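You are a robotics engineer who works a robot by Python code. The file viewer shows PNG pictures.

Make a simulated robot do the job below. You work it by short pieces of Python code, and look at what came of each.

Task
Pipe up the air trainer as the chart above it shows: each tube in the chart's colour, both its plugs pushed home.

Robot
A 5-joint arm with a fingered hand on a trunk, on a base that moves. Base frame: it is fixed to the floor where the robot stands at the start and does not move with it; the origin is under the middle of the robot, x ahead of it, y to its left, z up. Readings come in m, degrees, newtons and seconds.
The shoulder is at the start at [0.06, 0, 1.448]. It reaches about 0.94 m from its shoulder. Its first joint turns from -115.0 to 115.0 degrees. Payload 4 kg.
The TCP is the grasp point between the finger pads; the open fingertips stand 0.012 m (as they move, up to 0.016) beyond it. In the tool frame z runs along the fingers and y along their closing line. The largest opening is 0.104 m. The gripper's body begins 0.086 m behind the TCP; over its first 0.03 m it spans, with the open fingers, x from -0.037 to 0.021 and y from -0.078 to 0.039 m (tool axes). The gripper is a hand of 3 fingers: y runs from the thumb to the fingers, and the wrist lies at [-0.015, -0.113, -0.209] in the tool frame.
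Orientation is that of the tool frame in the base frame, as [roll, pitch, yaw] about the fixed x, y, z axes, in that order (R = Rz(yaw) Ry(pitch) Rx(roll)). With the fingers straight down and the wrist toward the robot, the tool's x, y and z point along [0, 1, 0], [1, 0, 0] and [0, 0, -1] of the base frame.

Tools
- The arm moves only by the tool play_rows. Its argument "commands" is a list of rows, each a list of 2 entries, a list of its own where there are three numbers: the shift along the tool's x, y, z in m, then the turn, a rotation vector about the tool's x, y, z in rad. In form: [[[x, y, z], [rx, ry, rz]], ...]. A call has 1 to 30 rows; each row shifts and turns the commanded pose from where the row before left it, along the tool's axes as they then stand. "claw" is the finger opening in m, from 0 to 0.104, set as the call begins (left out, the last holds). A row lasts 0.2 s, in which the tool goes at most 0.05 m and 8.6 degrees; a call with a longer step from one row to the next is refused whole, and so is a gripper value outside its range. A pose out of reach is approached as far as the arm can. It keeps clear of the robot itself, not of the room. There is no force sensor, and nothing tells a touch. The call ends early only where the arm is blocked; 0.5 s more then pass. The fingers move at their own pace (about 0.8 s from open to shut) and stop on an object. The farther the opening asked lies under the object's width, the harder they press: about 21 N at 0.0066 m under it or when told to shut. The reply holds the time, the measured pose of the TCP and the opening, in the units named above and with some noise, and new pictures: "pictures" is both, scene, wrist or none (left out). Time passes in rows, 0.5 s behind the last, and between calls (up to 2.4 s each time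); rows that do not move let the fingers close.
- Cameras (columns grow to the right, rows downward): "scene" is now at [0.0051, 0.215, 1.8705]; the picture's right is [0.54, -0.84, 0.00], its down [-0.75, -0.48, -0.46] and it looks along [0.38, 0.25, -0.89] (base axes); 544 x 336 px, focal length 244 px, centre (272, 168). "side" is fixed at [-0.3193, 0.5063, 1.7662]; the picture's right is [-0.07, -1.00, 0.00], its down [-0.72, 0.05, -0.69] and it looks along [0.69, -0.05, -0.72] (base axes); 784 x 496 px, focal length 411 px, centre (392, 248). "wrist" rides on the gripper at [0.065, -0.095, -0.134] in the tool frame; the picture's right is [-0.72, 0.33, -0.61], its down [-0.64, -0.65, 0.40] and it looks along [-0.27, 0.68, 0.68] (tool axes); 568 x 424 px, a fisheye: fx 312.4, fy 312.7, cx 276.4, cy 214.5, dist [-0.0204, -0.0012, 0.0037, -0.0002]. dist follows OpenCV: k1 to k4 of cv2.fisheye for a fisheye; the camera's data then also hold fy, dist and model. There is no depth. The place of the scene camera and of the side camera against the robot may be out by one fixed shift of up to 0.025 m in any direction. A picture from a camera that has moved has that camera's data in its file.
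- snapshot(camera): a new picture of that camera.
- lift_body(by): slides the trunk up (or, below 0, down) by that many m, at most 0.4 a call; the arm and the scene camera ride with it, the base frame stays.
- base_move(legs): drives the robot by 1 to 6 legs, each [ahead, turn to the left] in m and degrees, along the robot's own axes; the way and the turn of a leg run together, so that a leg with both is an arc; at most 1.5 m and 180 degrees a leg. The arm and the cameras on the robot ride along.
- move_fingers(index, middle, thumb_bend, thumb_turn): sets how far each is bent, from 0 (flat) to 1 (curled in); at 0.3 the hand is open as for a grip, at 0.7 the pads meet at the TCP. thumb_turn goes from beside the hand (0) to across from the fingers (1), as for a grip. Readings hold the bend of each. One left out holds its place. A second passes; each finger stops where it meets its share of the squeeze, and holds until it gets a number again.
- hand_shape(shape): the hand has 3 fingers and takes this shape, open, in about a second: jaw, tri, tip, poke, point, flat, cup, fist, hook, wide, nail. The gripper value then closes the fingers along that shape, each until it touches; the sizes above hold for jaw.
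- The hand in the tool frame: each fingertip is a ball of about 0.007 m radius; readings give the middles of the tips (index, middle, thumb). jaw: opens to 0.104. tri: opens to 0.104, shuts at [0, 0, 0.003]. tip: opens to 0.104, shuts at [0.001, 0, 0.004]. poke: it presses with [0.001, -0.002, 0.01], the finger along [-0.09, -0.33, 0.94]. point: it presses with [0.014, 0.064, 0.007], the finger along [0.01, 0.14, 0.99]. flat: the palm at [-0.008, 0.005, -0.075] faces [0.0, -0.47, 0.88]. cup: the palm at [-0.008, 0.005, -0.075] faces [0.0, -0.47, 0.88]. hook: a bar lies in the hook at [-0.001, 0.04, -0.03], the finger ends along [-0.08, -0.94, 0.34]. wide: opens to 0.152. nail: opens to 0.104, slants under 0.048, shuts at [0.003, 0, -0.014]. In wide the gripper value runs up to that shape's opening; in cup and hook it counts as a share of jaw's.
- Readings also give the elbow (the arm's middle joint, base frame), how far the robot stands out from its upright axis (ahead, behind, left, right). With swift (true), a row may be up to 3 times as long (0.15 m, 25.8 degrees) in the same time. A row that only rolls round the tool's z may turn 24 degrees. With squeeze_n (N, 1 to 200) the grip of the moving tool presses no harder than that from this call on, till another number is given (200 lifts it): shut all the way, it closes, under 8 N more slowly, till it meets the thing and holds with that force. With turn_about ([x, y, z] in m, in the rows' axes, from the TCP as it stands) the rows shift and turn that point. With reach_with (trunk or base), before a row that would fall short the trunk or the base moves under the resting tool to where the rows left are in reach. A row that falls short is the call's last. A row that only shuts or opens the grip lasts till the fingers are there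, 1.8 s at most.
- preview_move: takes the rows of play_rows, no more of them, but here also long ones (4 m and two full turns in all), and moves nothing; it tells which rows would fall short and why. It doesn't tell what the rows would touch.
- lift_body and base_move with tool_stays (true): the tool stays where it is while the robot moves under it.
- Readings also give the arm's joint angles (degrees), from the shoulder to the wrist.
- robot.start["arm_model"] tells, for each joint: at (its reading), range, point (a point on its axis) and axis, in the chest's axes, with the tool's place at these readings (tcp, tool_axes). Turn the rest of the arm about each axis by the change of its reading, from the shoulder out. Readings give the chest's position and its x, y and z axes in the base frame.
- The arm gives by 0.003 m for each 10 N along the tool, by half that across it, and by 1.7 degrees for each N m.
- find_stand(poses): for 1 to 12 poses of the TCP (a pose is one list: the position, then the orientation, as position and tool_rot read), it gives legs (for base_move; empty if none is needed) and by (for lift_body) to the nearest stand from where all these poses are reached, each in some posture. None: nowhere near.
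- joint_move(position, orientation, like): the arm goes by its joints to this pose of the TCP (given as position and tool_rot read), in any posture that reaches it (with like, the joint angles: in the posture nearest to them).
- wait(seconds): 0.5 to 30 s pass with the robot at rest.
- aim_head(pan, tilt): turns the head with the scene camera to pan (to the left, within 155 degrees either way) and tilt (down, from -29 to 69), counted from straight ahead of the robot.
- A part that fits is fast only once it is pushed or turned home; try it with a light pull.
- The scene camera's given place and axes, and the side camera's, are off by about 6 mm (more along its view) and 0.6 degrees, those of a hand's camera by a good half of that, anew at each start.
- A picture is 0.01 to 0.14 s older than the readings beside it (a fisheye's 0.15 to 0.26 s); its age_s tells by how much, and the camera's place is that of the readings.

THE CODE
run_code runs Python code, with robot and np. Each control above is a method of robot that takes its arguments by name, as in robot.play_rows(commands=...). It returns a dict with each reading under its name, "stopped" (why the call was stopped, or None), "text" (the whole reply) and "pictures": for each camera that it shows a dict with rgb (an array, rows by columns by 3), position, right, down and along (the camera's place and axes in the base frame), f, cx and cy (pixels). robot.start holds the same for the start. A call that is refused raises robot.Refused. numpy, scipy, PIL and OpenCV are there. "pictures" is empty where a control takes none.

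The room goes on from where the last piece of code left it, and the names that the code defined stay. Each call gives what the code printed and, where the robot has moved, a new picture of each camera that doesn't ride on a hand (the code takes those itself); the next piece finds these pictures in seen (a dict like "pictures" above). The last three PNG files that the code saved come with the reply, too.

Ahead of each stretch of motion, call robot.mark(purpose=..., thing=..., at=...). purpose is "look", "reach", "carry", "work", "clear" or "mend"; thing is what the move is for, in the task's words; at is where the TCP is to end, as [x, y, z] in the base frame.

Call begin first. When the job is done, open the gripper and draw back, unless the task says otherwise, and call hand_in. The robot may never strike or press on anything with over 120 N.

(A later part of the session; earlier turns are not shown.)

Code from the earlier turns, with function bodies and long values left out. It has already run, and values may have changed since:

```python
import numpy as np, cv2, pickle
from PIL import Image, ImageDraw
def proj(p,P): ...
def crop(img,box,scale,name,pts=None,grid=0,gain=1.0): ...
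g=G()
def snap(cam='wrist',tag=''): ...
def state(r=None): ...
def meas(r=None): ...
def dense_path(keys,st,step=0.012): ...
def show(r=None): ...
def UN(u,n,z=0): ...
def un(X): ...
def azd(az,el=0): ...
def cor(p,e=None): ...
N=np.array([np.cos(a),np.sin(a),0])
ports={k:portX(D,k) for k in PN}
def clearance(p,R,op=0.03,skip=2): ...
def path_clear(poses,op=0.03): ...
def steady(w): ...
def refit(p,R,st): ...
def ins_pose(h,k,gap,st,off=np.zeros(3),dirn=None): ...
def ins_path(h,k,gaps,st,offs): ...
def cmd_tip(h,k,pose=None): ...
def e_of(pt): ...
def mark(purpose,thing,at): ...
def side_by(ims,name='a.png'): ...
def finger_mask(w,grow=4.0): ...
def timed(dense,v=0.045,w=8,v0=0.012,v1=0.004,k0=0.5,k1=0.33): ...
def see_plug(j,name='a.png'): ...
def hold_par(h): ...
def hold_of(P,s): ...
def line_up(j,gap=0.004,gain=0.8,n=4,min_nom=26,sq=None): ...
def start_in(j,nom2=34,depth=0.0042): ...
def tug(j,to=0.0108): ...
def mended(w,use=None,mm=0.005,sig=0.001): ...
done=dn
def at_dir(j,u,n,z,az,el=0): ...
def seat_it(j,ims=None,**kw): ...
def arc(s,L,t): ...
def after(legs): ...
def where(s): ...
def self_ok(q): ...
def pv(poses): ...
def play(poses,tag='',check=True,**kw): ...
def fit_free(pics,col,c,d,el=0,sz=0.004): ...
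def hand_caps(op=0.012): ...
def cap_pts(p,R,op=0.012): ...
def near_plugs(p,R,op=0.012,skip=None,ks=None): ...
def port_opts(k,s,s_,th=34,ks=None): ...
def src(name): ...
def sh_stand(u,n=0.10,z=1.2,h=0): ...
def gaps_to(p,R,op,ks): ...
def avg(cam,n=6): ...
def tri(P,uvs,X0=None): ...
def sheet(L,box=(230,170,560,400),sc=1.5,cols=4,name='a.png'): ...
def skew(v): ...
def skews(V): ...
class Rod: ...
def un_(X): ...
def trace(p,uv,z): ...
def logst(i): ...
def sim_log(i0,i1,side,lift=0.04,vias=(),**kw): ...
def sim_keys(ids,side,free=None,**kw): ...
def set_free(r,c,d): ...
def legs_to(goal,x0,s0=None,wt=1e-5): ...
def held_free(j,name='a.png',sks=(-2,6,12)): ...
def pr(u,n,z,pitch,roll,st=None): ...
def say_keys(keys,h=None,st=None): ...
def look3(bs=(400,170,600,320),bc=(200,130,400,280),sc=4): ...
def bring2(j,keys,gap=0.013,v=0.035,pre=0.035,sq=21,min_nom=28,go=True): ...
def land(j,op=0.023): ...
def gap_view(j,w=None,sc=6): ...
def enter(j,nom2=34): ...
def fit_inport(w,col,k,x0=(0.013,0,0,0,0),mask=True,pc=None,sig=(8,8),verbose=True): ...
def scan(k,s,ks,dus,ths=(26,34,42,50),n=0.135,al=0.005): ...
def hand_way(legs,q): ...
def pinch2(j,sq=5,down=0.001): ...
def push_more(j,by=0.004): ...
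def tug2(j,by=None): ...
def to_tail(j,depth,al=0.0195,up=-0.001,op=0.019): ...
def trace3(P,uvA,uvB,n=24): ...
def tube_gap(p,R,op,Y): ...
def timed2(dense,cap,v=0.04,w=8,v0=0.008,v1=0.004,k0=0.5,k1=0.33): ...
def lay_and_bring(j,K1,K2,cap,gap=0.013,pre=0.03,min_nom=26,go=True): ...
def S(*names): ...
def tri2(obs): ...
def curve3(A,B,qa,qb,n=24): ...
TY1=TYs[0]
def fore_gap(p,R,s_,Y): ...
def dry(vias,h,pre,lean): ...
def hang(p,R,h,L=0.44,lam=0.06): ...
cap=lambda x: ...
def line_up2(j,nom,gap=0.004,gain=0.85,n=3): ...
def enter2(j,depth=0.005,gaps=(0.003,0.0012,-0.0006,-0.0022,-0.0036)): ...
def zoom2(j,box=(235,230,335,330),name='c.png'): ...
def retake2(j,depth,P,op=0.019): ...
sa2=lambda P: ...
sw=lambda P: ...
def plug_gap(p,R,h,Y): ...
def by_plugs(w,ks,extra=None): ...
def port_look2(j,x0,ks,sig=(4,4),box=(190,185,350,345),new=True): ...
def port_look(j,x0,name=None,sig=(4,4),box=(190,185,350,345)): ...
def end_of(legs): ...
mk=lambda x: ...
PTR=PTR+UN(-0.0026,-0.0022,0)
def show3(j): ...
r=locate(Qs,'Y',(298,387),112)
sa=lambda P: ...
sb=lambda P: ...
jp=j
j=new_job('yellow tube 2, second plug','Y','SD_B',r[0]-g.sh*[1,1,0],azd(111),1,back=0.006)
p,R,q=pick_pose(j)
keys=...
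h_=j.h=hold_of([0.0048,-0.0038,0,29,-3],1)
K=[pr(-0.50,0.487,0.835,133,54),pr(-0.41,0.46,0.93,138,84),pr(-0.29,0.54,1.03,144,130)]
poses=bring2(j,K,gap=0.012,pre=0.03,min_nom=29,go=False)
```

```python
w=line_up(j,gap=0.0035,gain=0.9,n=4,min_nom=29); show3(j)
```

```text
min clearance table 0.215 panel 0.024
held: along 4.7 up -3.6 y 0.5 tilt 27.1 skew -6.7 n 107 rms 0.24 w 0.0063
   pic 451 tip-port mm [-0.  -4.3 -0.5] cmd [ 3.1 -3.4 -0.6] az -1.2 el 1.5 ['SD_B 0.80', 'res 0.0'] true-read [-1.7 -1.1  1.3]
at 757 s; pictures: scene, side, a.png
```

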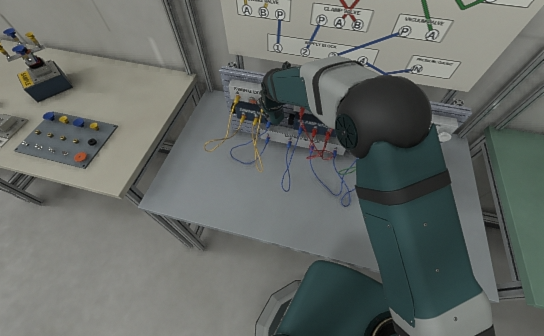

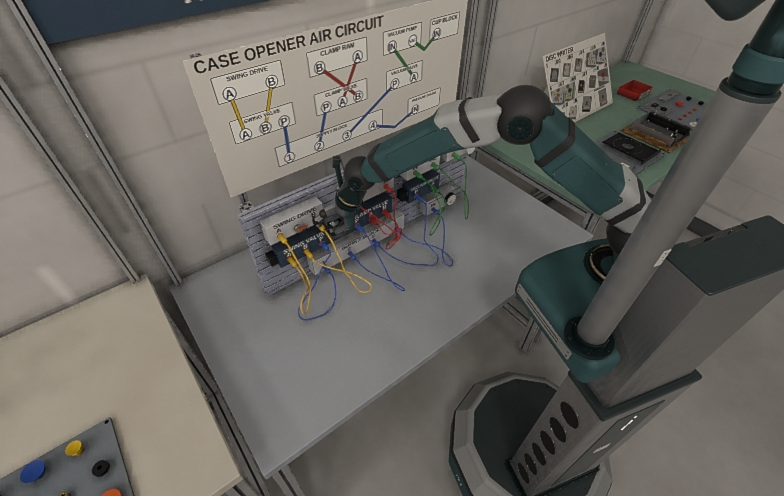

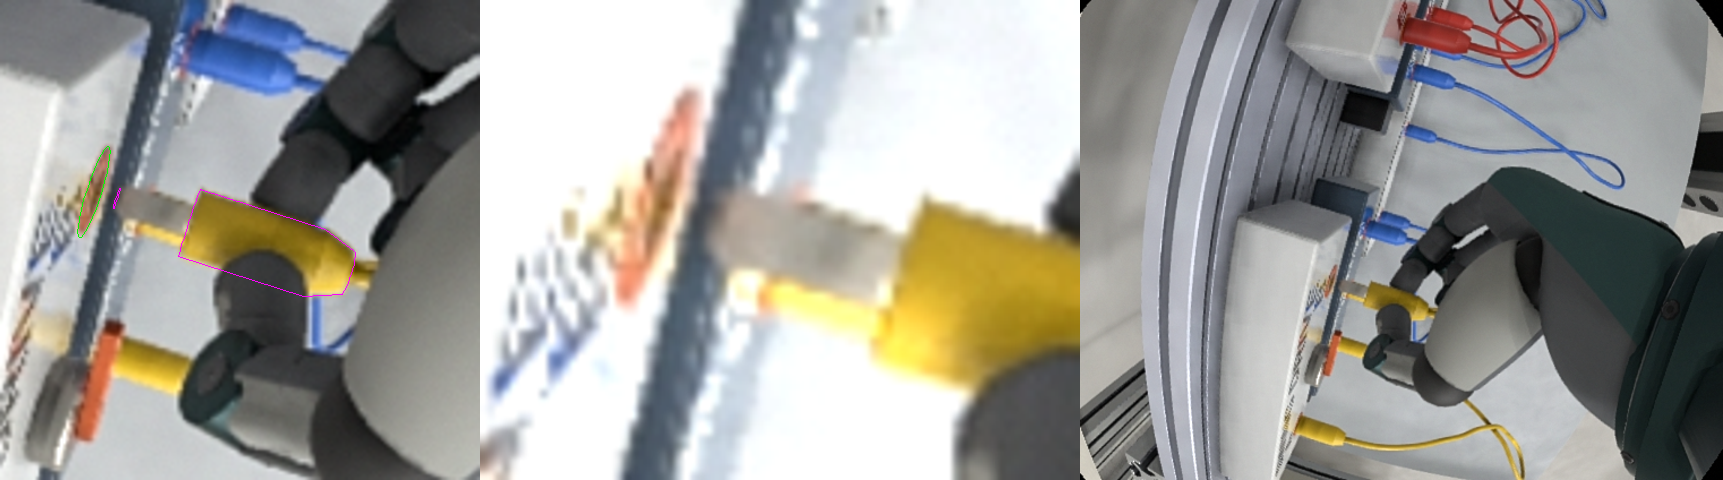

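```python
j.ks=['SD_A','SV_P','CR_B','CV_P','S2']
j.off=(cmd_tip(j.h,j.k)-j.e)+np.array([0,0,-0.0002]); print(np.round(1e3*j.off,1))
P=hold_par(j.h); j.h=hold_of([*P[:4],-5.5],1) if False else j.h
w=start_in(j,35,depth=0.0048); print(g.last['grip_width'])
```

```text
[ 3.1  0.9 -0.3]
min clearance table 0.213 panel 0.016
['SD_A 110', 'SV_P 101', 'CR_B 160', 'CV_P 101', 'S2 75'] true-read [-3.2 -1.3  1.6]
pic 452 SD_B depth 3.9 mm az -1.8 el -4.5 off [0.7 0.1] n 108 rms 0.63 sd [0.1 0.7 0.8]
in tool: along 4.3 up -2.3 y 0.1 tilt 35.4 skew -1.8
0.0068
at 759 s; pictures: scene, side, a.png
```

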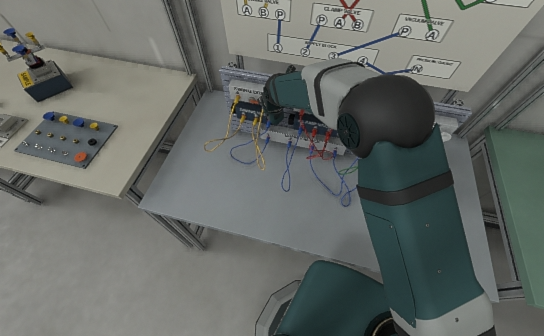

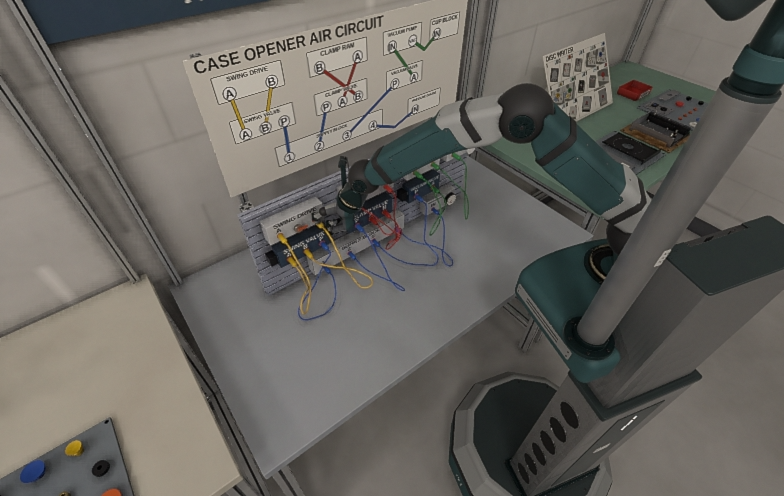

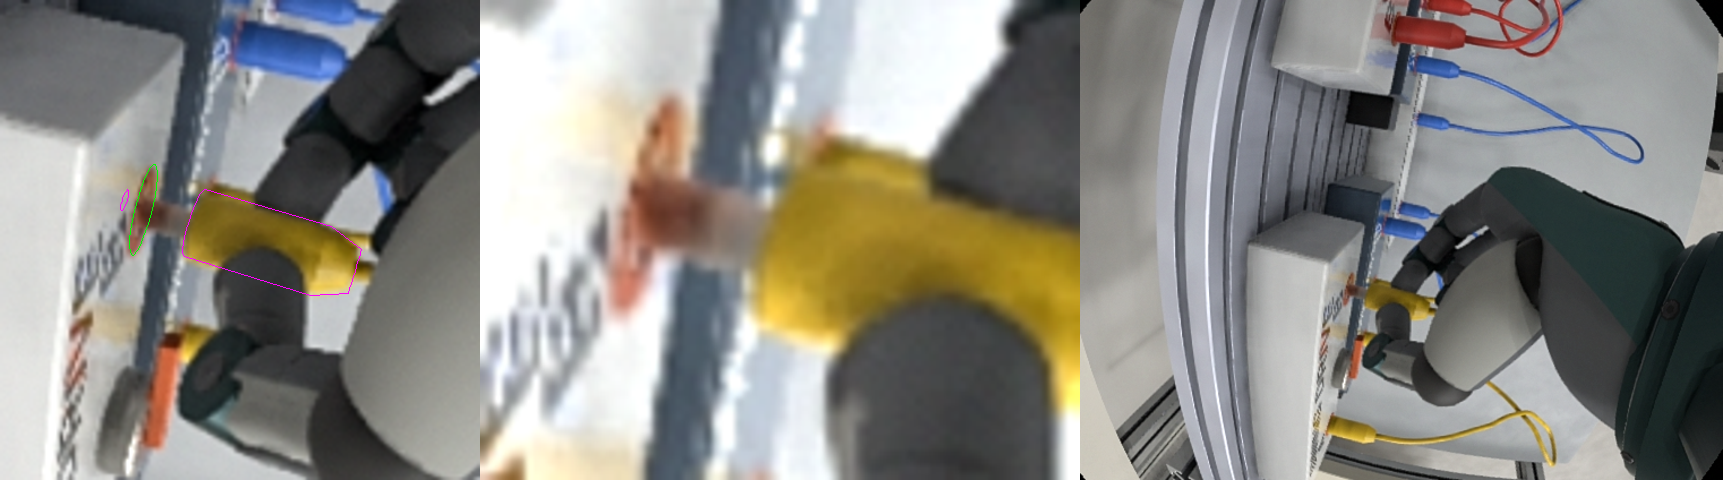

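```python
a_=mended(g.pics[434]); b_=mended(g.pics[451]); c_=mended(g.pics[450])
tipP,e1=tri2([(a_,(130.7,309.3)),(b_,(190+116/3,185+323/3)),(c_,(190+75/3,185+300/3))]); endP,e2=tri2([(a_,(129,378)),(b_,(190+85/3,185+438/3)),(c_,(190+42/3,185+415/3))])
print(np.round(1e3*un(tipP-ports['SD_B']),1),np.round(np.array(e1)*1e3,1),np.round(1e3*un(endP-ports['SD_B']),1),np.round(np.array(e2)*1e3,1))
PTR=np.array([tipP,endP]); st=state()
j.h=hold_of([0.0045,-0.0036,0.0002,35,-4],1)
for d_ in (0.004,0.014,0.020):
    P_=ins_pose(j.h,j.k,-d_,st); print(d_,tube_gap(*P_,0.008,PTR),clearance(*P_,0.012)[2:])
```

```text
[-24.3 -10.6   0.9] [0.3 0.  0.3] [-52.9 -10.7   2.1] [0.3 0.6 0.4]
0.004 t1 19 at [-0.3   0.75  1.03] (np.float64(0.019), 3)
0.014 t1 16 at [-0.3   0.75  1.03] (np.float64(0.009), 3)
0.02 t1 15 at [-0.3   0.75  1.03] (np.float64(0.003), 3)
at 759 s; pictures: none, as the robot has not moved
```

```python
j.off=np.array([0.0026,0,-0.0005]); d0=cmd_tip(j.h,j.k)[1]; to=0.0252; n_=int(np.ceil((to-d0)/0.0023)); print('d0 %.1f'%(d0*1e3))
gaps=[-d0]*2+list(-np.linspace(d0,to,n_+1)[1:])+[-to]*2; poses=ins_path(j.h,j.k,gaps,st,[j.off]*len(gaps))
mark('work','push '+j.name+' home in '+j.k,ins_pose(j.h,j.k,-0.014,st)[0])
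play(poses,'push '+j.k,claw=0.0,squeeze_n=21,pictures='none'); print('   behind cmd %.1f mm, w %.4f'%(-1e3*(meas()[0]-g.cmd[0])@N,g.last['grip_width']))
w=port_look(j,(0.0135,0,0,0,0),sig=(2,2))
```

```text
d0 5.5
   behind cmd 5.8 mm, w 0.0055
['SD_A 110', 'SV_P 34', 'CR_B 148', 'CV_P 102', 'S2 73'] true-read [-3.4 -1.2  1.3]
pic 453 SD_B depth 14.9 mm az 8.2 el -10.1 off [1.6 4.4] n 94 rms 0.73 sd [0.3 3.2 6.4]
in tool: along -0.5 up 1.6 y -3.5 tilt 47.1 skew 1.2
at 762 s; pictures: scene, side, a.png
```

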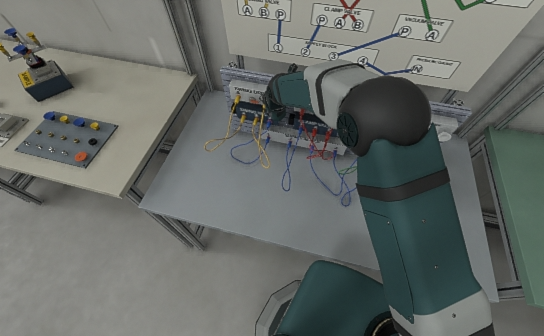

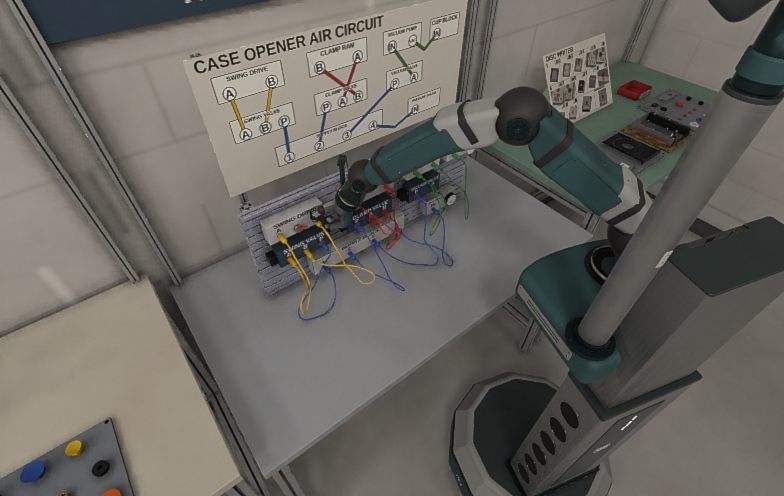

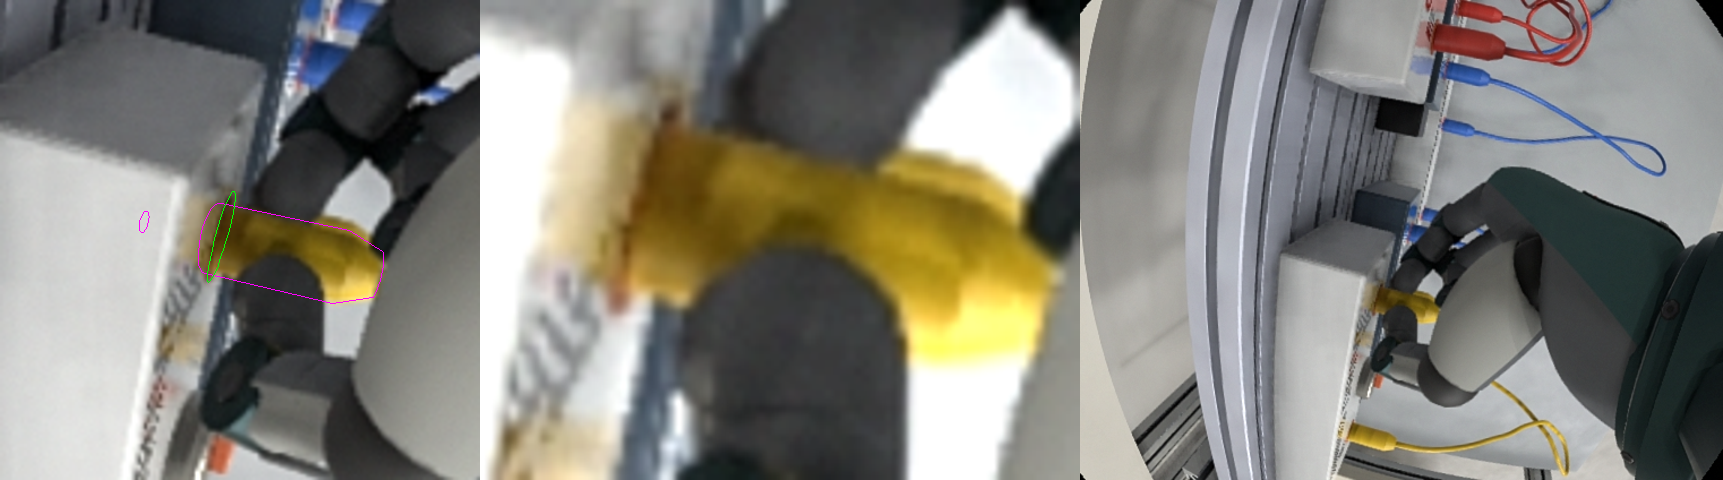

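```python
w=tug(j,to=0.0115)
```

```text
ahead of cmd 4.9 mm, w 0.0047
['SD_A 110', 'SV_P 43', 'CR_B 153', 'CV_P 102', 'S2 75'] true-read [-2.6 -1.9  1.7]
pic 454 SD_B depth 13.2 mm az 2.7 el -1.0 off [-0.   2.8] n 91 rms 0.87 sd [0.1 1.1 1.9]
in tool: along 2.1 up -0.1 y -1.5 tilt 38.1 skew -4.3
at 763 s; pictures: scene, side, a.png
```

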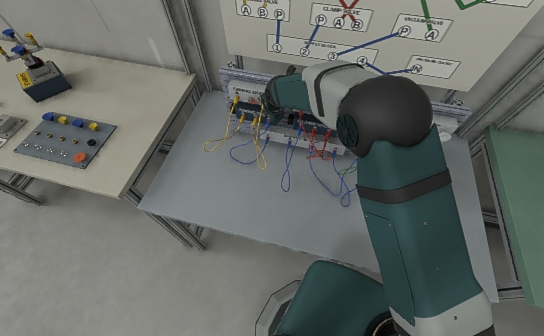

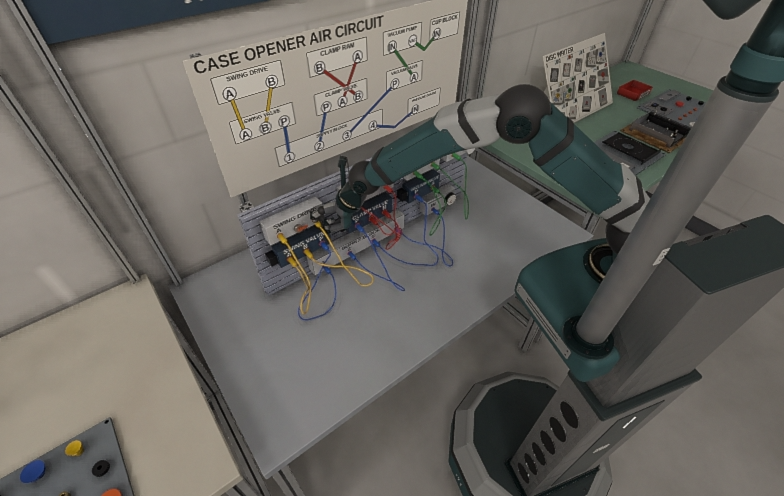

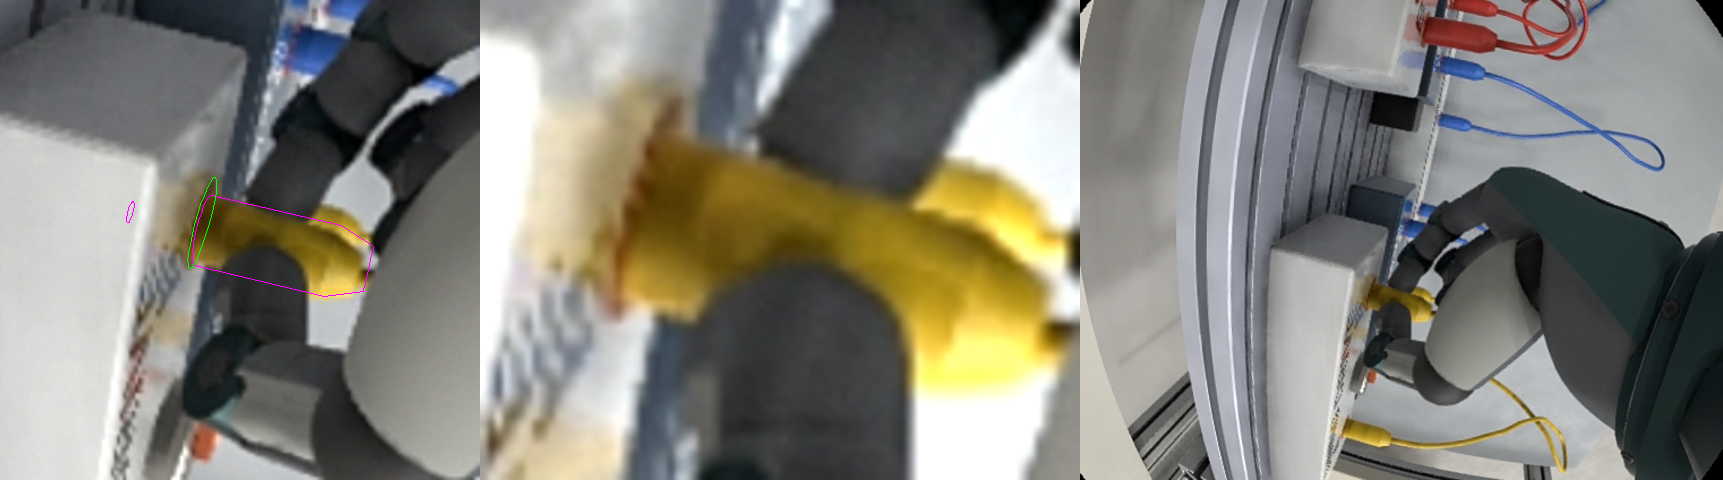

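```python
done['SD_B']='Y'; st=state(); jp=j
pa,Ra=ins_pose(j.h,j.k,-0.0155,st,UN(*j.off)); ew=Ra@e_of(j.h[1]); END=pr(-0.15,0.485,1.14,138,72)
K=[(pa,Ra),refit(pa+0.018*ew-0.005*N,Ra,st),refit(pa+0.04*ew-0.03*N,Ra,st),pr(-0.22,0.62,1.11,148,125),END]
poses=[K[0]]*2+timed(dense_path(K,st,0.004),v=0.04,v0=0.006,v1=0.008); print(len(poses),path_clear(poses,0.024))
i_=next(i for i,P_ in enumerate(poses) if un(P_[0])[1]<0.715); print(i_,np.round(un(poses[i_][0]),3),path_clear(poses[i_:],0.08),pv(poses))
mark('clear','last yellow plug and the trainer',END[0])
play(poses[:i_+1],'off '+j.k,claw=0.024,squeeze_n=5,pictures='none'); wa=steady(snap(tag='seated SD_B'))
play(poses[i_+1:]+[END],'draw back',claw=0.08,pictures='none'); wb=steady(snap(tag='final')); show()
crop(wa['rgb'],(0,0,568,424),2,None,gain=1.3).save('a.png'); crop(wb['rgb'],(0,0,568,424),2.4,None,gain=1.3).save('b.png')
```

```text
19 min clearance table 0.208 panel 0.007
5 [-0.244  0.707  1.053] min clearance table 0.214 panel 0.055 []
t 768.2 tcp unz [-0.1521  0.4856  1.138 ] err mm (u,n,z) [-2.1  0.6 -2. ] rot err [-0.12 -0.12  0.04] w 0.0785 q [-53.7  -7.1 143.    2.2  71.7] chest [ 0.151  -0.036  16.3074  1.1997]
at 768 s; pictures: scene, side, a.png, b.png
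```

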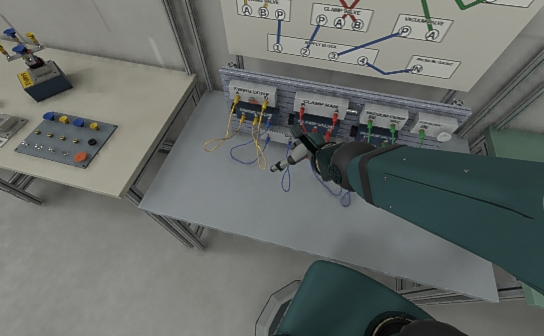

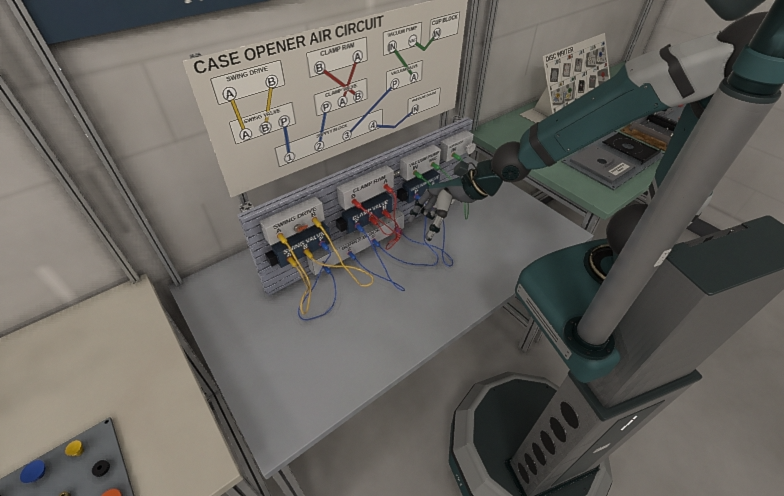

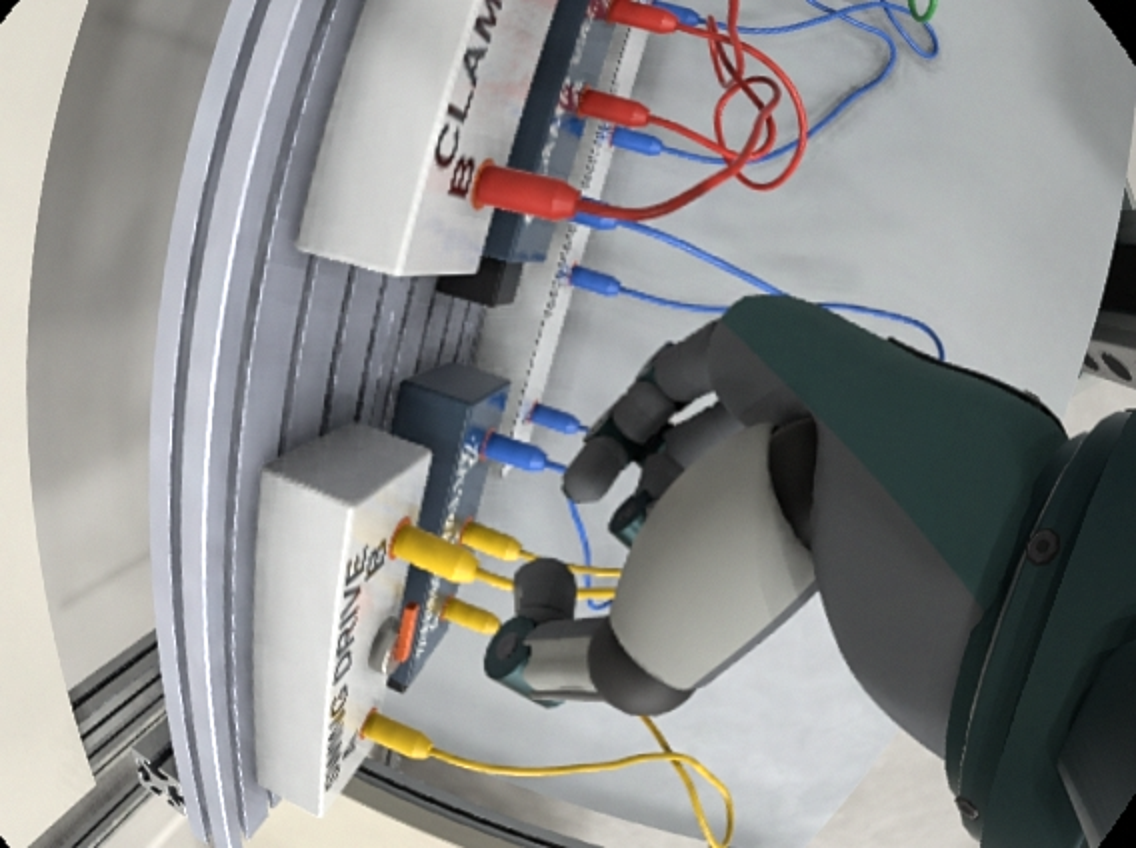

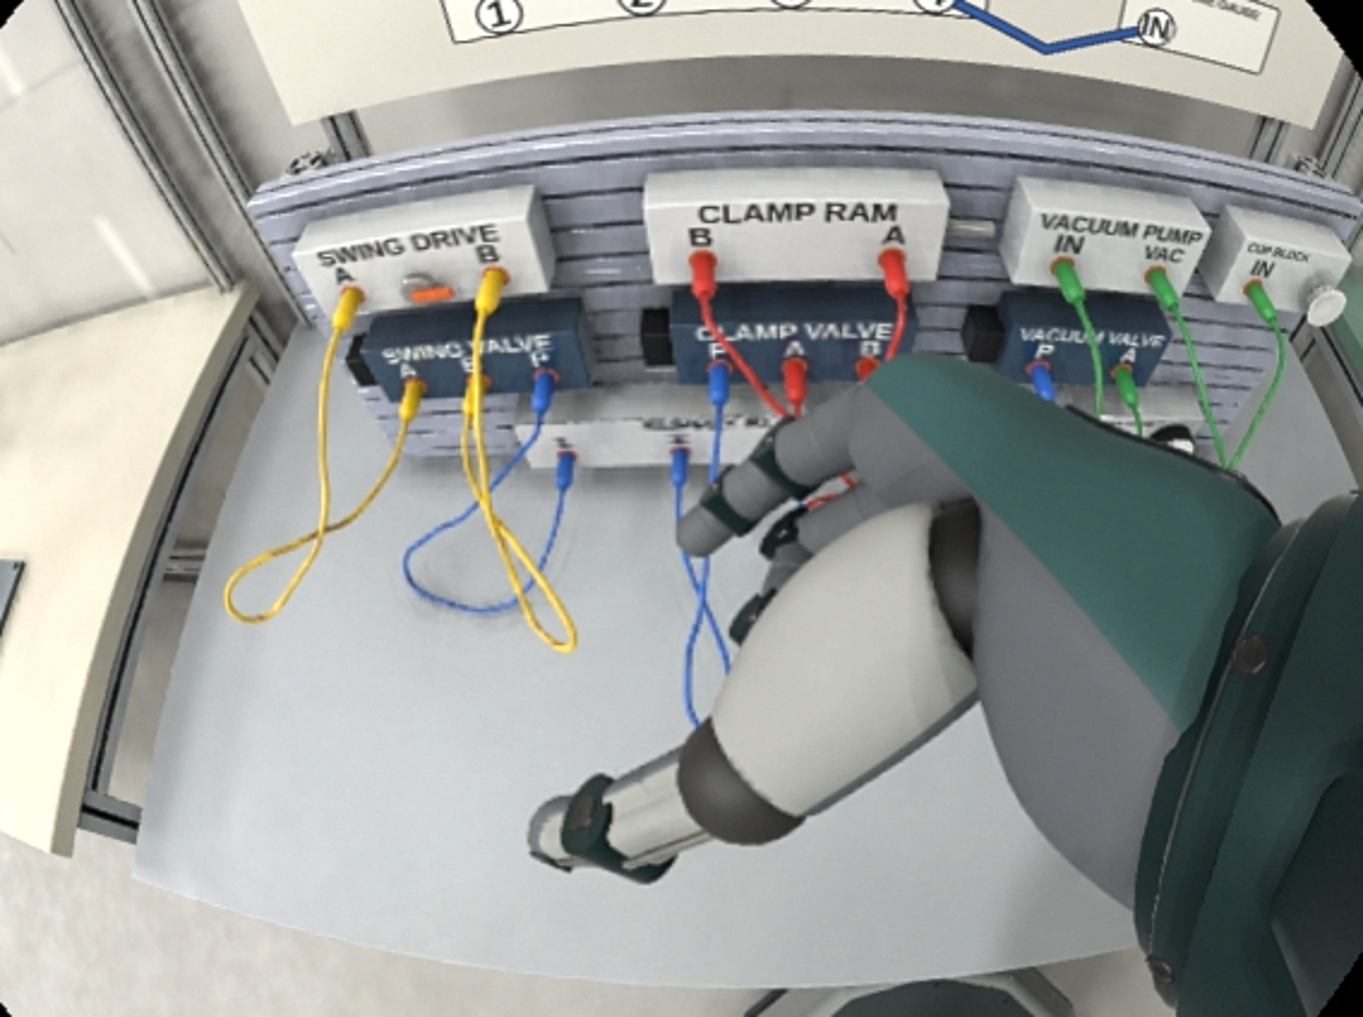

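```python
from PIL import ImageDraw
def best_view(k,ids):
    out=[]
    for i in ids:
        w_=g.pics[i]
        if w_['cam']!='wrist': continue
        q_=cor(steady(w_)); X=ports[k]-0.013*N; v=X-q_['position']; D=np.linalg.norm(v)
        if v@q_['along']<0.02: continue
        uv=proj(q_,X); uv0=proj(q_,ports[k]); m=finger_mask(w_)
        if not(14<uv[0]<550 and 14<uv[1]<410 and 8<uv0[0]<560 and 8<uv0[1]<416): continue
        out.append((np.sqrt(1-((v/D)@N)**2)/D,i))
    return out
pick={'SD_A':wa['id'],'SD_B':wa['id'],'SV_A':wa['id'],'SV_B':wa['id'],'SV_P':wa['id'],'S1':wa['id'],'S2':wa['id'],'S3':wa['id'],'CR_B':wa['id'],'CV_A':wa['id'],'CV_P':452,'CV_B':422,'CR_A':422,'VV_P':422,'S4':422,'VP_IN':383,'VV_A':383,'PG_IN':383}
for k_ in ('VP_VAC','CB_IN'):
    c_=sorted(best_view(k_,range(len(g.pics))),reverse=True); print(k_,[(i,g.pics[i]['tag'],round(s_,1)) for s_,i in c_ if i>250][:12])
q=by_plugs(wa,['SD_A','SD_B','SV_P','S1','S2','S3','CR_B','CV_A','SV_B']); qb=by_plugs(wb,['SD_A','SD_B','SV_A','SV_P','S1','S2','CR_B','CR_A','CV_P','CV_A','VP_IN','VP_VAC','CB_IN','VV_A'])
for k_ in ('SD_A','SD_B','SV_A','SV_B','SV_P','S1','S2','S3','CR_B','CV_A','CV_B'): fit_inport(wa,done[k_],k_,(0.0138,0,0,0,0),pc=q,sig=(2,2))
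for k_ in ('CV_P','CR_A','CR_B','VP_IN','VP_VAC','CB_IN','VV_A','VV_P'): fit_inport(wb,done[k_],k_,(0.0138,0,0,0,0),pc=qb,sig=(2,2))
qs=snap('side'); crop(qs['rgb'],(180,0,490,335),3.2,None,gain=1.25).save('b.png')
```

```text
VP_VAC [(255, 'green tube 1, first plug', np.float64(13.1)), (258, 'green tube 1, first plug', np.float64(12.4)), (257, 'green tube 1, first plug', np.float64(12.4)), (256, 'green tube 1, first plug', np.float64(11.6)), (254, 'green tube 1, first plug', np.float64(11.0)), (271, 'green tube 1, second plug', np.float64(4.1)), (326, 'green tube 2, first plug', np.float64(4.0)), (272, 'green tube 1, second plug', np.float64(3.9)), (321, 'green tube 2, first plug', np.float64(3.9)), (318, 'green tube 2, first plug', np.float64(3.9)), (329, 'green tube 2, first plug', np.float64(3.9)), (299, 'green tube 2, first plug', np.float64(3.9))]
CB_IN [(257, 'green tube 1, first plug', np.float64(9.5)), (258, 'green tube 1, first plug', np.float64(9.4)), (256, 'green tube 1, first plug', np.float64(9.1)), (326, 'green tube 2, first plug', np.float64(4.1)), (299, 'green tube 2, first plug', np.float64(4.0)), (321, 'green tube 2, first plug', np.float64(4.0)), (318, 'green tube 2, first plug', np.float64(4.0)), (329, 'green tube 2, first plug', np.float64(4.0)), (330, 'green tube 2, first plug', np.float64(3.9)), (271, 'green tube 1, second plug', np.float64(3.9)), (272, 'green tube 1, second plug', np.float64(3.8)), (319, 'green tube 2, first plug', np.float64(3.8))]
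['SD_A 90', 'SD_B 109', 'SV_P 83', 'S1 65', 'S2 67', 'S3 67', 'CR_B 130', 'CV_A 89', 'SV_B 79'] true-read [-2.9 -0.5  0.3]
['SD_A 48', 'SD_B 49', 'SV_A 45', 'SV_P 47', 'S1 42', 'S2 42', 'CR_B 50', 'CR_A 50', 'CV_P 46', 'CV_A 46', 'VP_IN 50', 'VP_VAC 49', 'CB_IN 46', 'VV_A 45'] true-read [-1.2 -1.2  0.9]
pic 455 SD_A depth 14.0 mm az -0.1 el 0.2 off [ 0.4 -0.3] n 90 rms 0.26 sd [0.2 1.4 1.2]
pic 455 SD_B depth 14.1 mm az -3.0 el 1.2 off [-0.2 -0.3] n 113 rms 0.29 sd [0.2 1.1 1.7]
pic 455 SV_A depth 14.2 mm az 0.3 el 0.2 off [ 0.2 -0.2] n 61 rms 0.16 sd [0.3 1.3 1.6]
pic 455 SV_B depth 14.4 mm az -1.5 el 0.6 off [ 0.1 -0.2] n 78 rms 0.28 sd [0.2 1.1 1.7]
pic 455 SV_P depth 14.3 mm az -2.0 el 7.2 off [ 0.2 -0.2] n 83 rms 0.31 sd [0.3 1.2 2.9]
pic 455 S1 depth 14.0 mm az -0.2 el 1.1 off [-0.  -0.1] n 64 rms 0.21 sd [0.3 0.9 2. ]
pic 455 S2 depth 14.4 mm az -1.0 el 2.7 off [ 0.1 -0.1] n 67 rms 0.25 sd [0.3 0.7 3. ]
pic 455 S3 depth 13.8 mm az -1.3 el 2.6 off [0.6 0.1] n 66 rms 0.44 sd [0.3 1.  3.1]
pic 455 CR_B depth 13.6 mm az 1.1 el 3.0 off [-0.2  2.8] n 133 rms 0.40 sd [0.2 0.4 3.3]
pic 455 CV_A depth 14.1 mm az -1.2 el 0.4 off [-0.3  0.2] n 89 rms 0.34 sd [0.2 0.7 1.8]
pic 455 CV_B depth 13.3 mm az -0.9 el 0.2 off [-0.7 -0.1] n 54 rms 0.25 sd [0.2 0.9 1.7]
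pic 456 CV_P depth 12.8 mm az -0.4 el -2.7 off [-0.3  0. ] n 45 rms 0.27 sd [0.8 0.9 2.4]
pic 456 CR_A depth 15.7 mm az 1.0 el 7.0 off [0.  0.2] n 53 rms 0.43 sd [0.8 1.1 2.4]
pic 456 CR_B depth 16.5 mm az 0.5 el 9.9 off [0.2 0.1] n 54 rms 0.39 sd [0.8 0.9 2.6]
pic 456 VP_IN depth 13.0 mm az 0.1 el 0.5 off [-0.  0.] n 51 rms 0.20 sd [0.7 1.1 1.4]
pic 456 VP_VAC depth 13.6 mm az -0.9 el -2.7 off [0.1 0. ] n 48 rms 0.21 sd [0.8 1.5 1.6]
pic 456 CB_IN depth 13.2 mm az -0.4 el -1.1 off [0.1 0.1] n 47 rms 0.23 sd [0.7 1.6 1.4]
pic 456 VV_A depth 14.1 mm az -1.4 el -0.8 off [-0.1 -0.1] n 45 rms 0.27 sd [0.7 1.5 1.7]
pic 456 VV_P depth 11.3 mm az -5.1 el -14.5 off [-0.3 -0.3] n 42 rms 0.35 sd [1.2 1.7 2.3]
at 768 s; pictures: b.png
```

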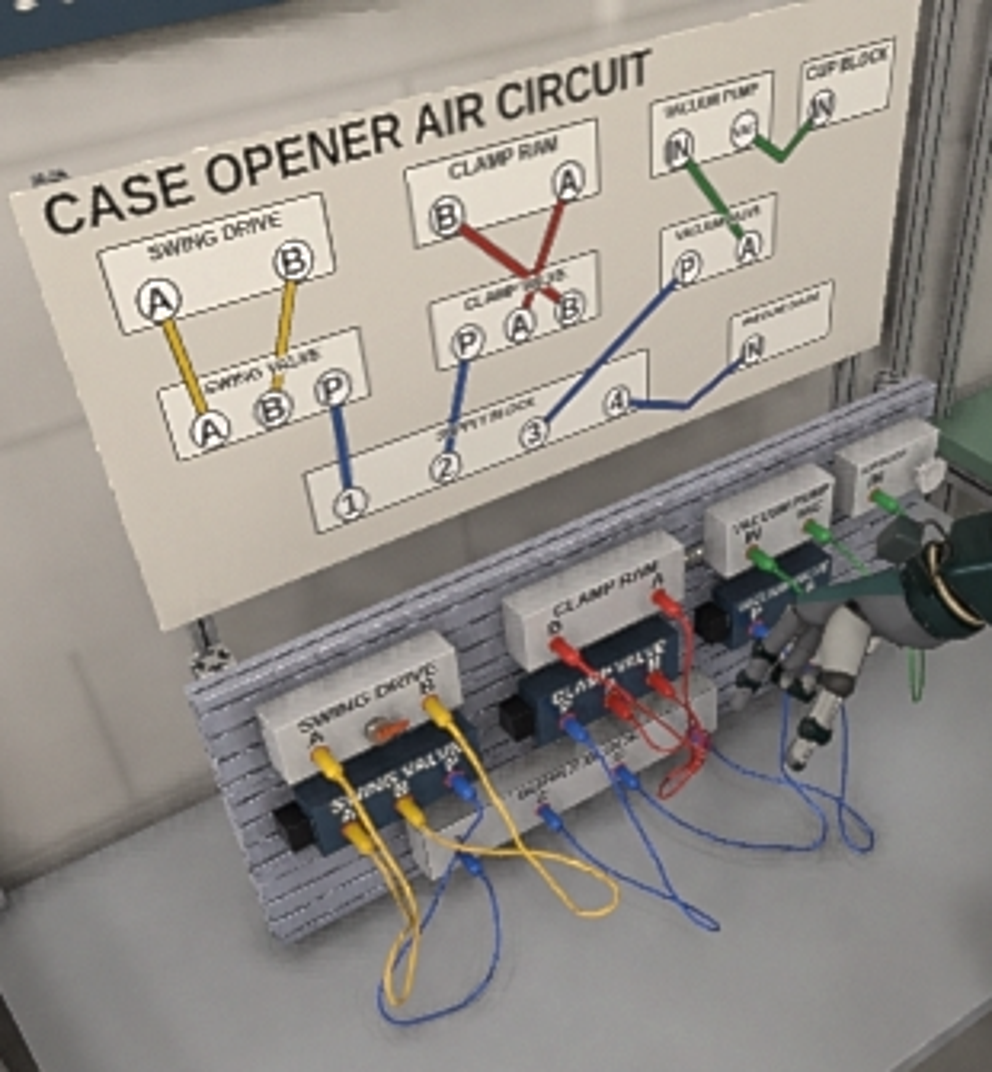

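```python
print([(p['id'],p['tag']) for p in g.pics if p['cam']=='wrist' and 268<p['id']<345 and ('seated' in p['tag'] or 'second' in p['tag'])])
for k_ in ('VP_VAC','CB_IN'):
    c_=sorted(best_view(k_,range(273,len(g.pics))),reverse=True); print(k_,[(i,g.pics[i]['tag'],round(float(s_),1)) for s_,i in c_][:6])
    c_=sorted(best_view(k_,range(150,273)),reverse=True); print('  ',[(i,g.pics[i]['tag'],round(float(s_),1)) for s_,i in c_][:10])
pick.update({'CV_B':422,'CR_B':wa['id']})
tiles=[]
for k_,i in pick.items():
    w_=g.pics[i]; q_=mended(w_) if i>=383 and i>427 else cor(w_)
    uv=proj(q_,ports[k_]-0.011*N); D=np.linalg.norm(ports[k_]-q_['position']); r_=int(max(16,0.026*312/D)); u,v=int(np.clip(uv[0],r_,568-r_)),int(np.clip(uv[1],r_,424-r_))
    im=crop(w_['rgb'],(u-r_,v-r_,u+r_,v+r_),260/(2*r_),None,gain=1.35).resize((260,260)); ImageDraw.Draw(im).text((4,4),'%s %d'%(k_,i),fill=(255,0,255)); tiles.append(np.array(im))
Image.fromarray(np.vstack([np.hstack(tiles[i:i+6]) for i in (0,6,12)])).save('a.png')
```

```text
[(269, 'green tube 1, second plug'), (270, 'green tube 1, second plug'), (271, 'green tube 1, second plug'), (272, 'green tube 1, second plug'), (279, 'seated VP_IN'), (339, 'green tube 2, second plug'), (340, 'green tube 2, second plug'), (341, 'green tube 2, second plug'), (342, 'green tube 2, second plug'), (343, 'green tube 2, second plug'), (344, 'green tube 2, second plug')]
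VP_VAC [(326, 'green tube 2, first plug', 4.0), (321, 'green tube 2, first plug', 3.9), (318, 'green tube 2, first plug', 3.9), (329, 'green tube 2, first plug', 3.9), (299, 'green tube 2, first plug', 3.9), (330, 'green tube 2, first plug', 3.8)]
   [(255, 'green tube 1, first plug', 13.1), (258, 'green tube 1, first plug', 12.4), (257, 'green tube 1, first plug', 12.4), (256, 'green tube 1, first plug', 11.6), (254, 'green tube 1, first plug', 11.0), (271, 'green tube 1, second plug', 4.1), (272, 'green tube 1, second plug', 3.9), (270, 'green tube 1, second plug', 3.7), (269, 'green tube 1, second plug', 3.7), (268, 'green tube 1, second plug', 3.7)]
CB_IN [(326, 'green tube 2, first plug', 4.1), (299, 'green tube 2, first plug', 4.0), (321, 'green tube 2, first plug', 4.0), (318, 'green tube 2, first plug', 4.0), (329, 'green tube 2, first plug', 4.0), (330, 'green tube 2, first plug', 3.9)]
   [(257, 'green tube 1, first plug', 9.5), (258, 'green tube 1, first plug', 9.4), (256, 'green tube 1, first plug', 9.1), (271, 'green tube 1, second plug', 3.9), (272, 'green tube 1, second plug', 3.8), (270, 'green tube 1, second plug', 3.6), (269, 'green tube 1, second plug', 3.6), (268, 'green tube 1, second plug', 3.6), (267, 'green tube 1, second plug', 3.5), (266, 'green tube 1, second plug', 3.2)]
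at 768 s; pictures: a.png
```

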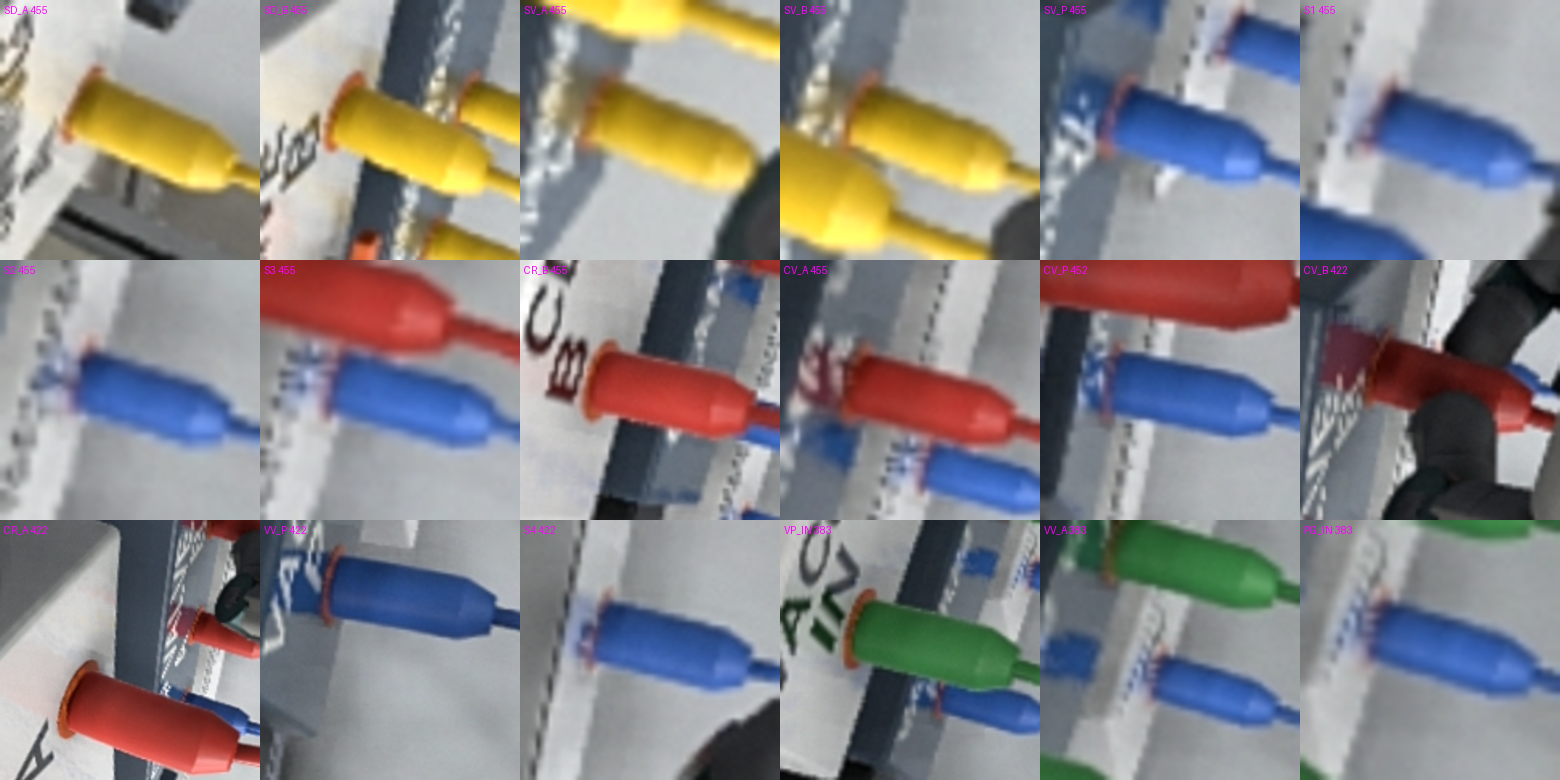

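```python
ids=[p['id'] for p in g.pics if p['cam']=='wrist' and 331<=p['id']<=352]; print([(i,g.pics[i]['tag']) for i in ids])
sel=[i for i in ids if 'second' in g.pics[i]['tag']][-1:]+[i for i in ids if 'first' in g.pics[i]['tag'] and 'green' in g.pics[i]['tag']][-1:]
print(sel)
side_by([crop(g.pics[i]['rgb'],(130,60,420,400),2.4,None,gain=1.35) for i in sel])
s0=next(p for p in g.pics if p['cam']=='side'); Image.fromarray(np.hstack([s0['rgb'],qs['rgb']])).save('b.png')
```

```text
[(339, 'green tube 2, second plug'), (340, 'green tube 2, second plug'), (341, 'green tube 2, second plug'), (342, 'green tube 2, second plug'), (343, 'green tube 2, second plug'), (344, 'green tube 2, second plug'), (345, 'green tube 2, second plug'), (346, 'green tube 2, second plug'), (347, 'seated VP_VAC'), (349, '')]
[346]
Traceback (most recent call last):
  File "code387", line 5, in <module>
    s0=next(p for p in g.pics if p['cam']=='side'); Image.fromarray(np.hstack([s0['rgb'],qs['rgb']])).save('b.png')
                                                    ~~~~~~~~~~~~~~~^^^^^^^^^^^^^^^^^^^^^^^^^^^^^^^^^^
TypeError: Cannot handle this data type: (1, 1, 3), <f8
at 768 s; pictures: a.png
```

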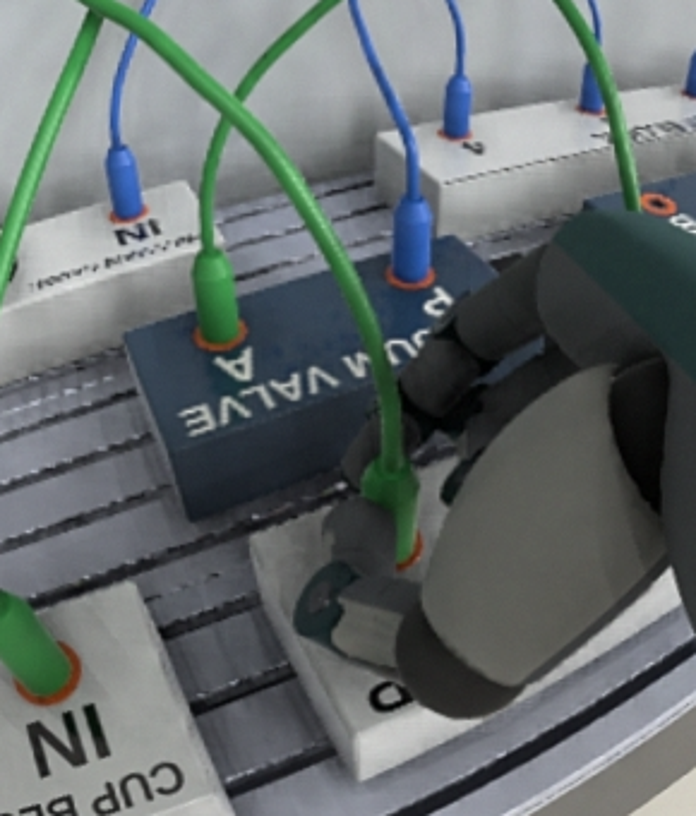

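```python
tiles=[]
for i in (346,347,409,428,456,327,330,334):
    w_=g.pics[i]
    if w_['cam']!='wrist': continue
    print(i,w_['tag'])
for i,ks_ in ((347,('VP_VAC','CB_IN')),(346,('CB_IN',)),(409,('VP_VAC',)),(428,('VP_IN','VP_VAC','CB_IN')),(456,('VP_IN','VP_VAC','CB_IN'))):
    w_=steady(g.pics[i]); w_.pop('mend',None); sh0=g.sh.copy(); g.sh=np.zeros(3) if i>428 else UN(-0.0026,-0.0015,0.0005)
    refs=[k_ for k_ in ('VV_A','VV_P','PG_IN','S4','CR_A','VP_IN','CV_A','CR_B','S2') if k_ not in (('CR_A','CV_A','CR_B') if i<400 else ()) and 5<proj(cor(w_),ports[k_])[0]<560 and 5<proj(cor(w_),ports[k_])[1]<420]
    if i==428: g.sh=np.zeros(3)
    q_=by_plugs(w_,refs); g.sh=sh0
    for k_ in ks_:
        xi,_,E=fit_inport(w_,'G',k_,(0.0138,0,0,0,0),pc=q_,sig=(1.5,1.5))
        uv=proj(q_,ports[k_]-0.008*N); D=np.linalg.norm(ports[k_]-q_['position']); r_=int(max(14,0.024*312/D)); u,v=int(np.clip(uv[0],r_,568-r_)),int(np.clip(uv[1],r_,424-r_))
        im=crop(w_['rgb'],(u-r_,v-r_,u+r_,v+r_),300/(2*r_),None,gain=1.35).resize((300,300)); ImageDraw.Draw(im).text((4,4),'%s %d'%(k_,i),fill=(255,0,255)); tiles.append(np.array(im))
Image.fromarray(np.vstack([np.hstack(tiles[i:i+5]) for i in (0,5)])).save('a.png')
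s0=next(p for p in g.pics if p['cam']=='side'); Image.fromarray(np.hstack([np.clip(s0['rgb'],0,255).astype('uint8'),np.asarray(qs['rgb']).astype('uint8')])).save('b.png')
```

```text
346 green tube 2, second plug
347 seated VP_VAC
409 after drive
428 after drive
456 final
327 green tube 2, first plug
330 green tube 2, first plug
['VV_A 57', 'VV_P 56', 'PG_IN 52', 'VP_IN 35'] true-read [-1.9 -1.7  1.3]
pic 347 VP_VAC depth 14.9 mm az 0.4 el -0.4 off [ 0. -0.] n 57 rms 0.21 sd [1.  0.7 0.8]
pic 347 CB_IN depth 15.3 mm az 1.3 el 0.5 off [ 0.6 -0.2] n 57 rms 0.28 sd [1.3 0.6 0.9]
['VV_A 100', 'VV_P 93', 'PG_IN 78', 'S4 67', 'VP_IN 0', 'S2 53'] true-read [-1.6 -1.   1.4]
pic 346 CB_IN depth 14.1 mm az 0.8 el 0.2 off [1.1 0.4] n 124 rms 0.19 sd [0.7 0.3 0.6]
['VV_A 19', 'VV_P 32', 'S4 45', 'CR_A 38', 'VP_IN 24', 'CV_A 47', 'CR_B 48', 'S2 44'] true-read [-1.7 -2.5  0.3]
pic 409 VP_VAC depth 15.2 mm az 1.1 el -0.7 off [0.6 0.1] n 49 rms 0.27 sd [1.2 1.  1. ]
['VV_A 51', 'VV_P 20', 'PG_IN 0', 'S4 23', 'CR_A 59', 'VP_IN 58', 'CV_A 53', 'CR_B 58', 'S2 47'] true-read [-0.3 -0.2  0.5]
pic 428 VP_IN depth 13.5 mm az 0.1 el 0.3 off [0.1 0.1] n 58 rms 0.16 sd [0.7 0.8 1.1]
pic 428 VP_VAC depth 14.7 mm az 0.5 el -1.1 off [0.3 0.3] n 57 rms 0.17 sd [0.7 1.  1.2]
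pic 428 CB_IN depth 14.4 mm az 0.0 el -1.1 off [0.4 0.6] n 53 rms 0.16 sd [0.7 1.2 1.2]
['VV_A 45', 'VV_P 47', 'PG_IN 0', 'S4 0', 'CR_A 50', 'VP_IN 51', 'CV_A 47', 'CR_B 50', 'S2 41'] true-read [-2.1 -0.9  0.5]
pic 456 VP_IN depth 12.8 mm az -0.1 el 0.3 off [-0.1 -0. ] n 51 rms 0.20 sd [0.7 1.  1.2]
pic 456 VP_VAC depth 13.7 mm az -0.5 el -2.1 off [0.1 0. ] n 49 rms 0.23 sd [0.7 1.2 1.5]
pic 456 CB_IN depth 13.2 mm az -0.2 el -0.9 off [0.2 0.2] n 47 rms 0.23 sd [0.6 1.3 1.2]
at 768 s; pictures: a.png, b.png
```

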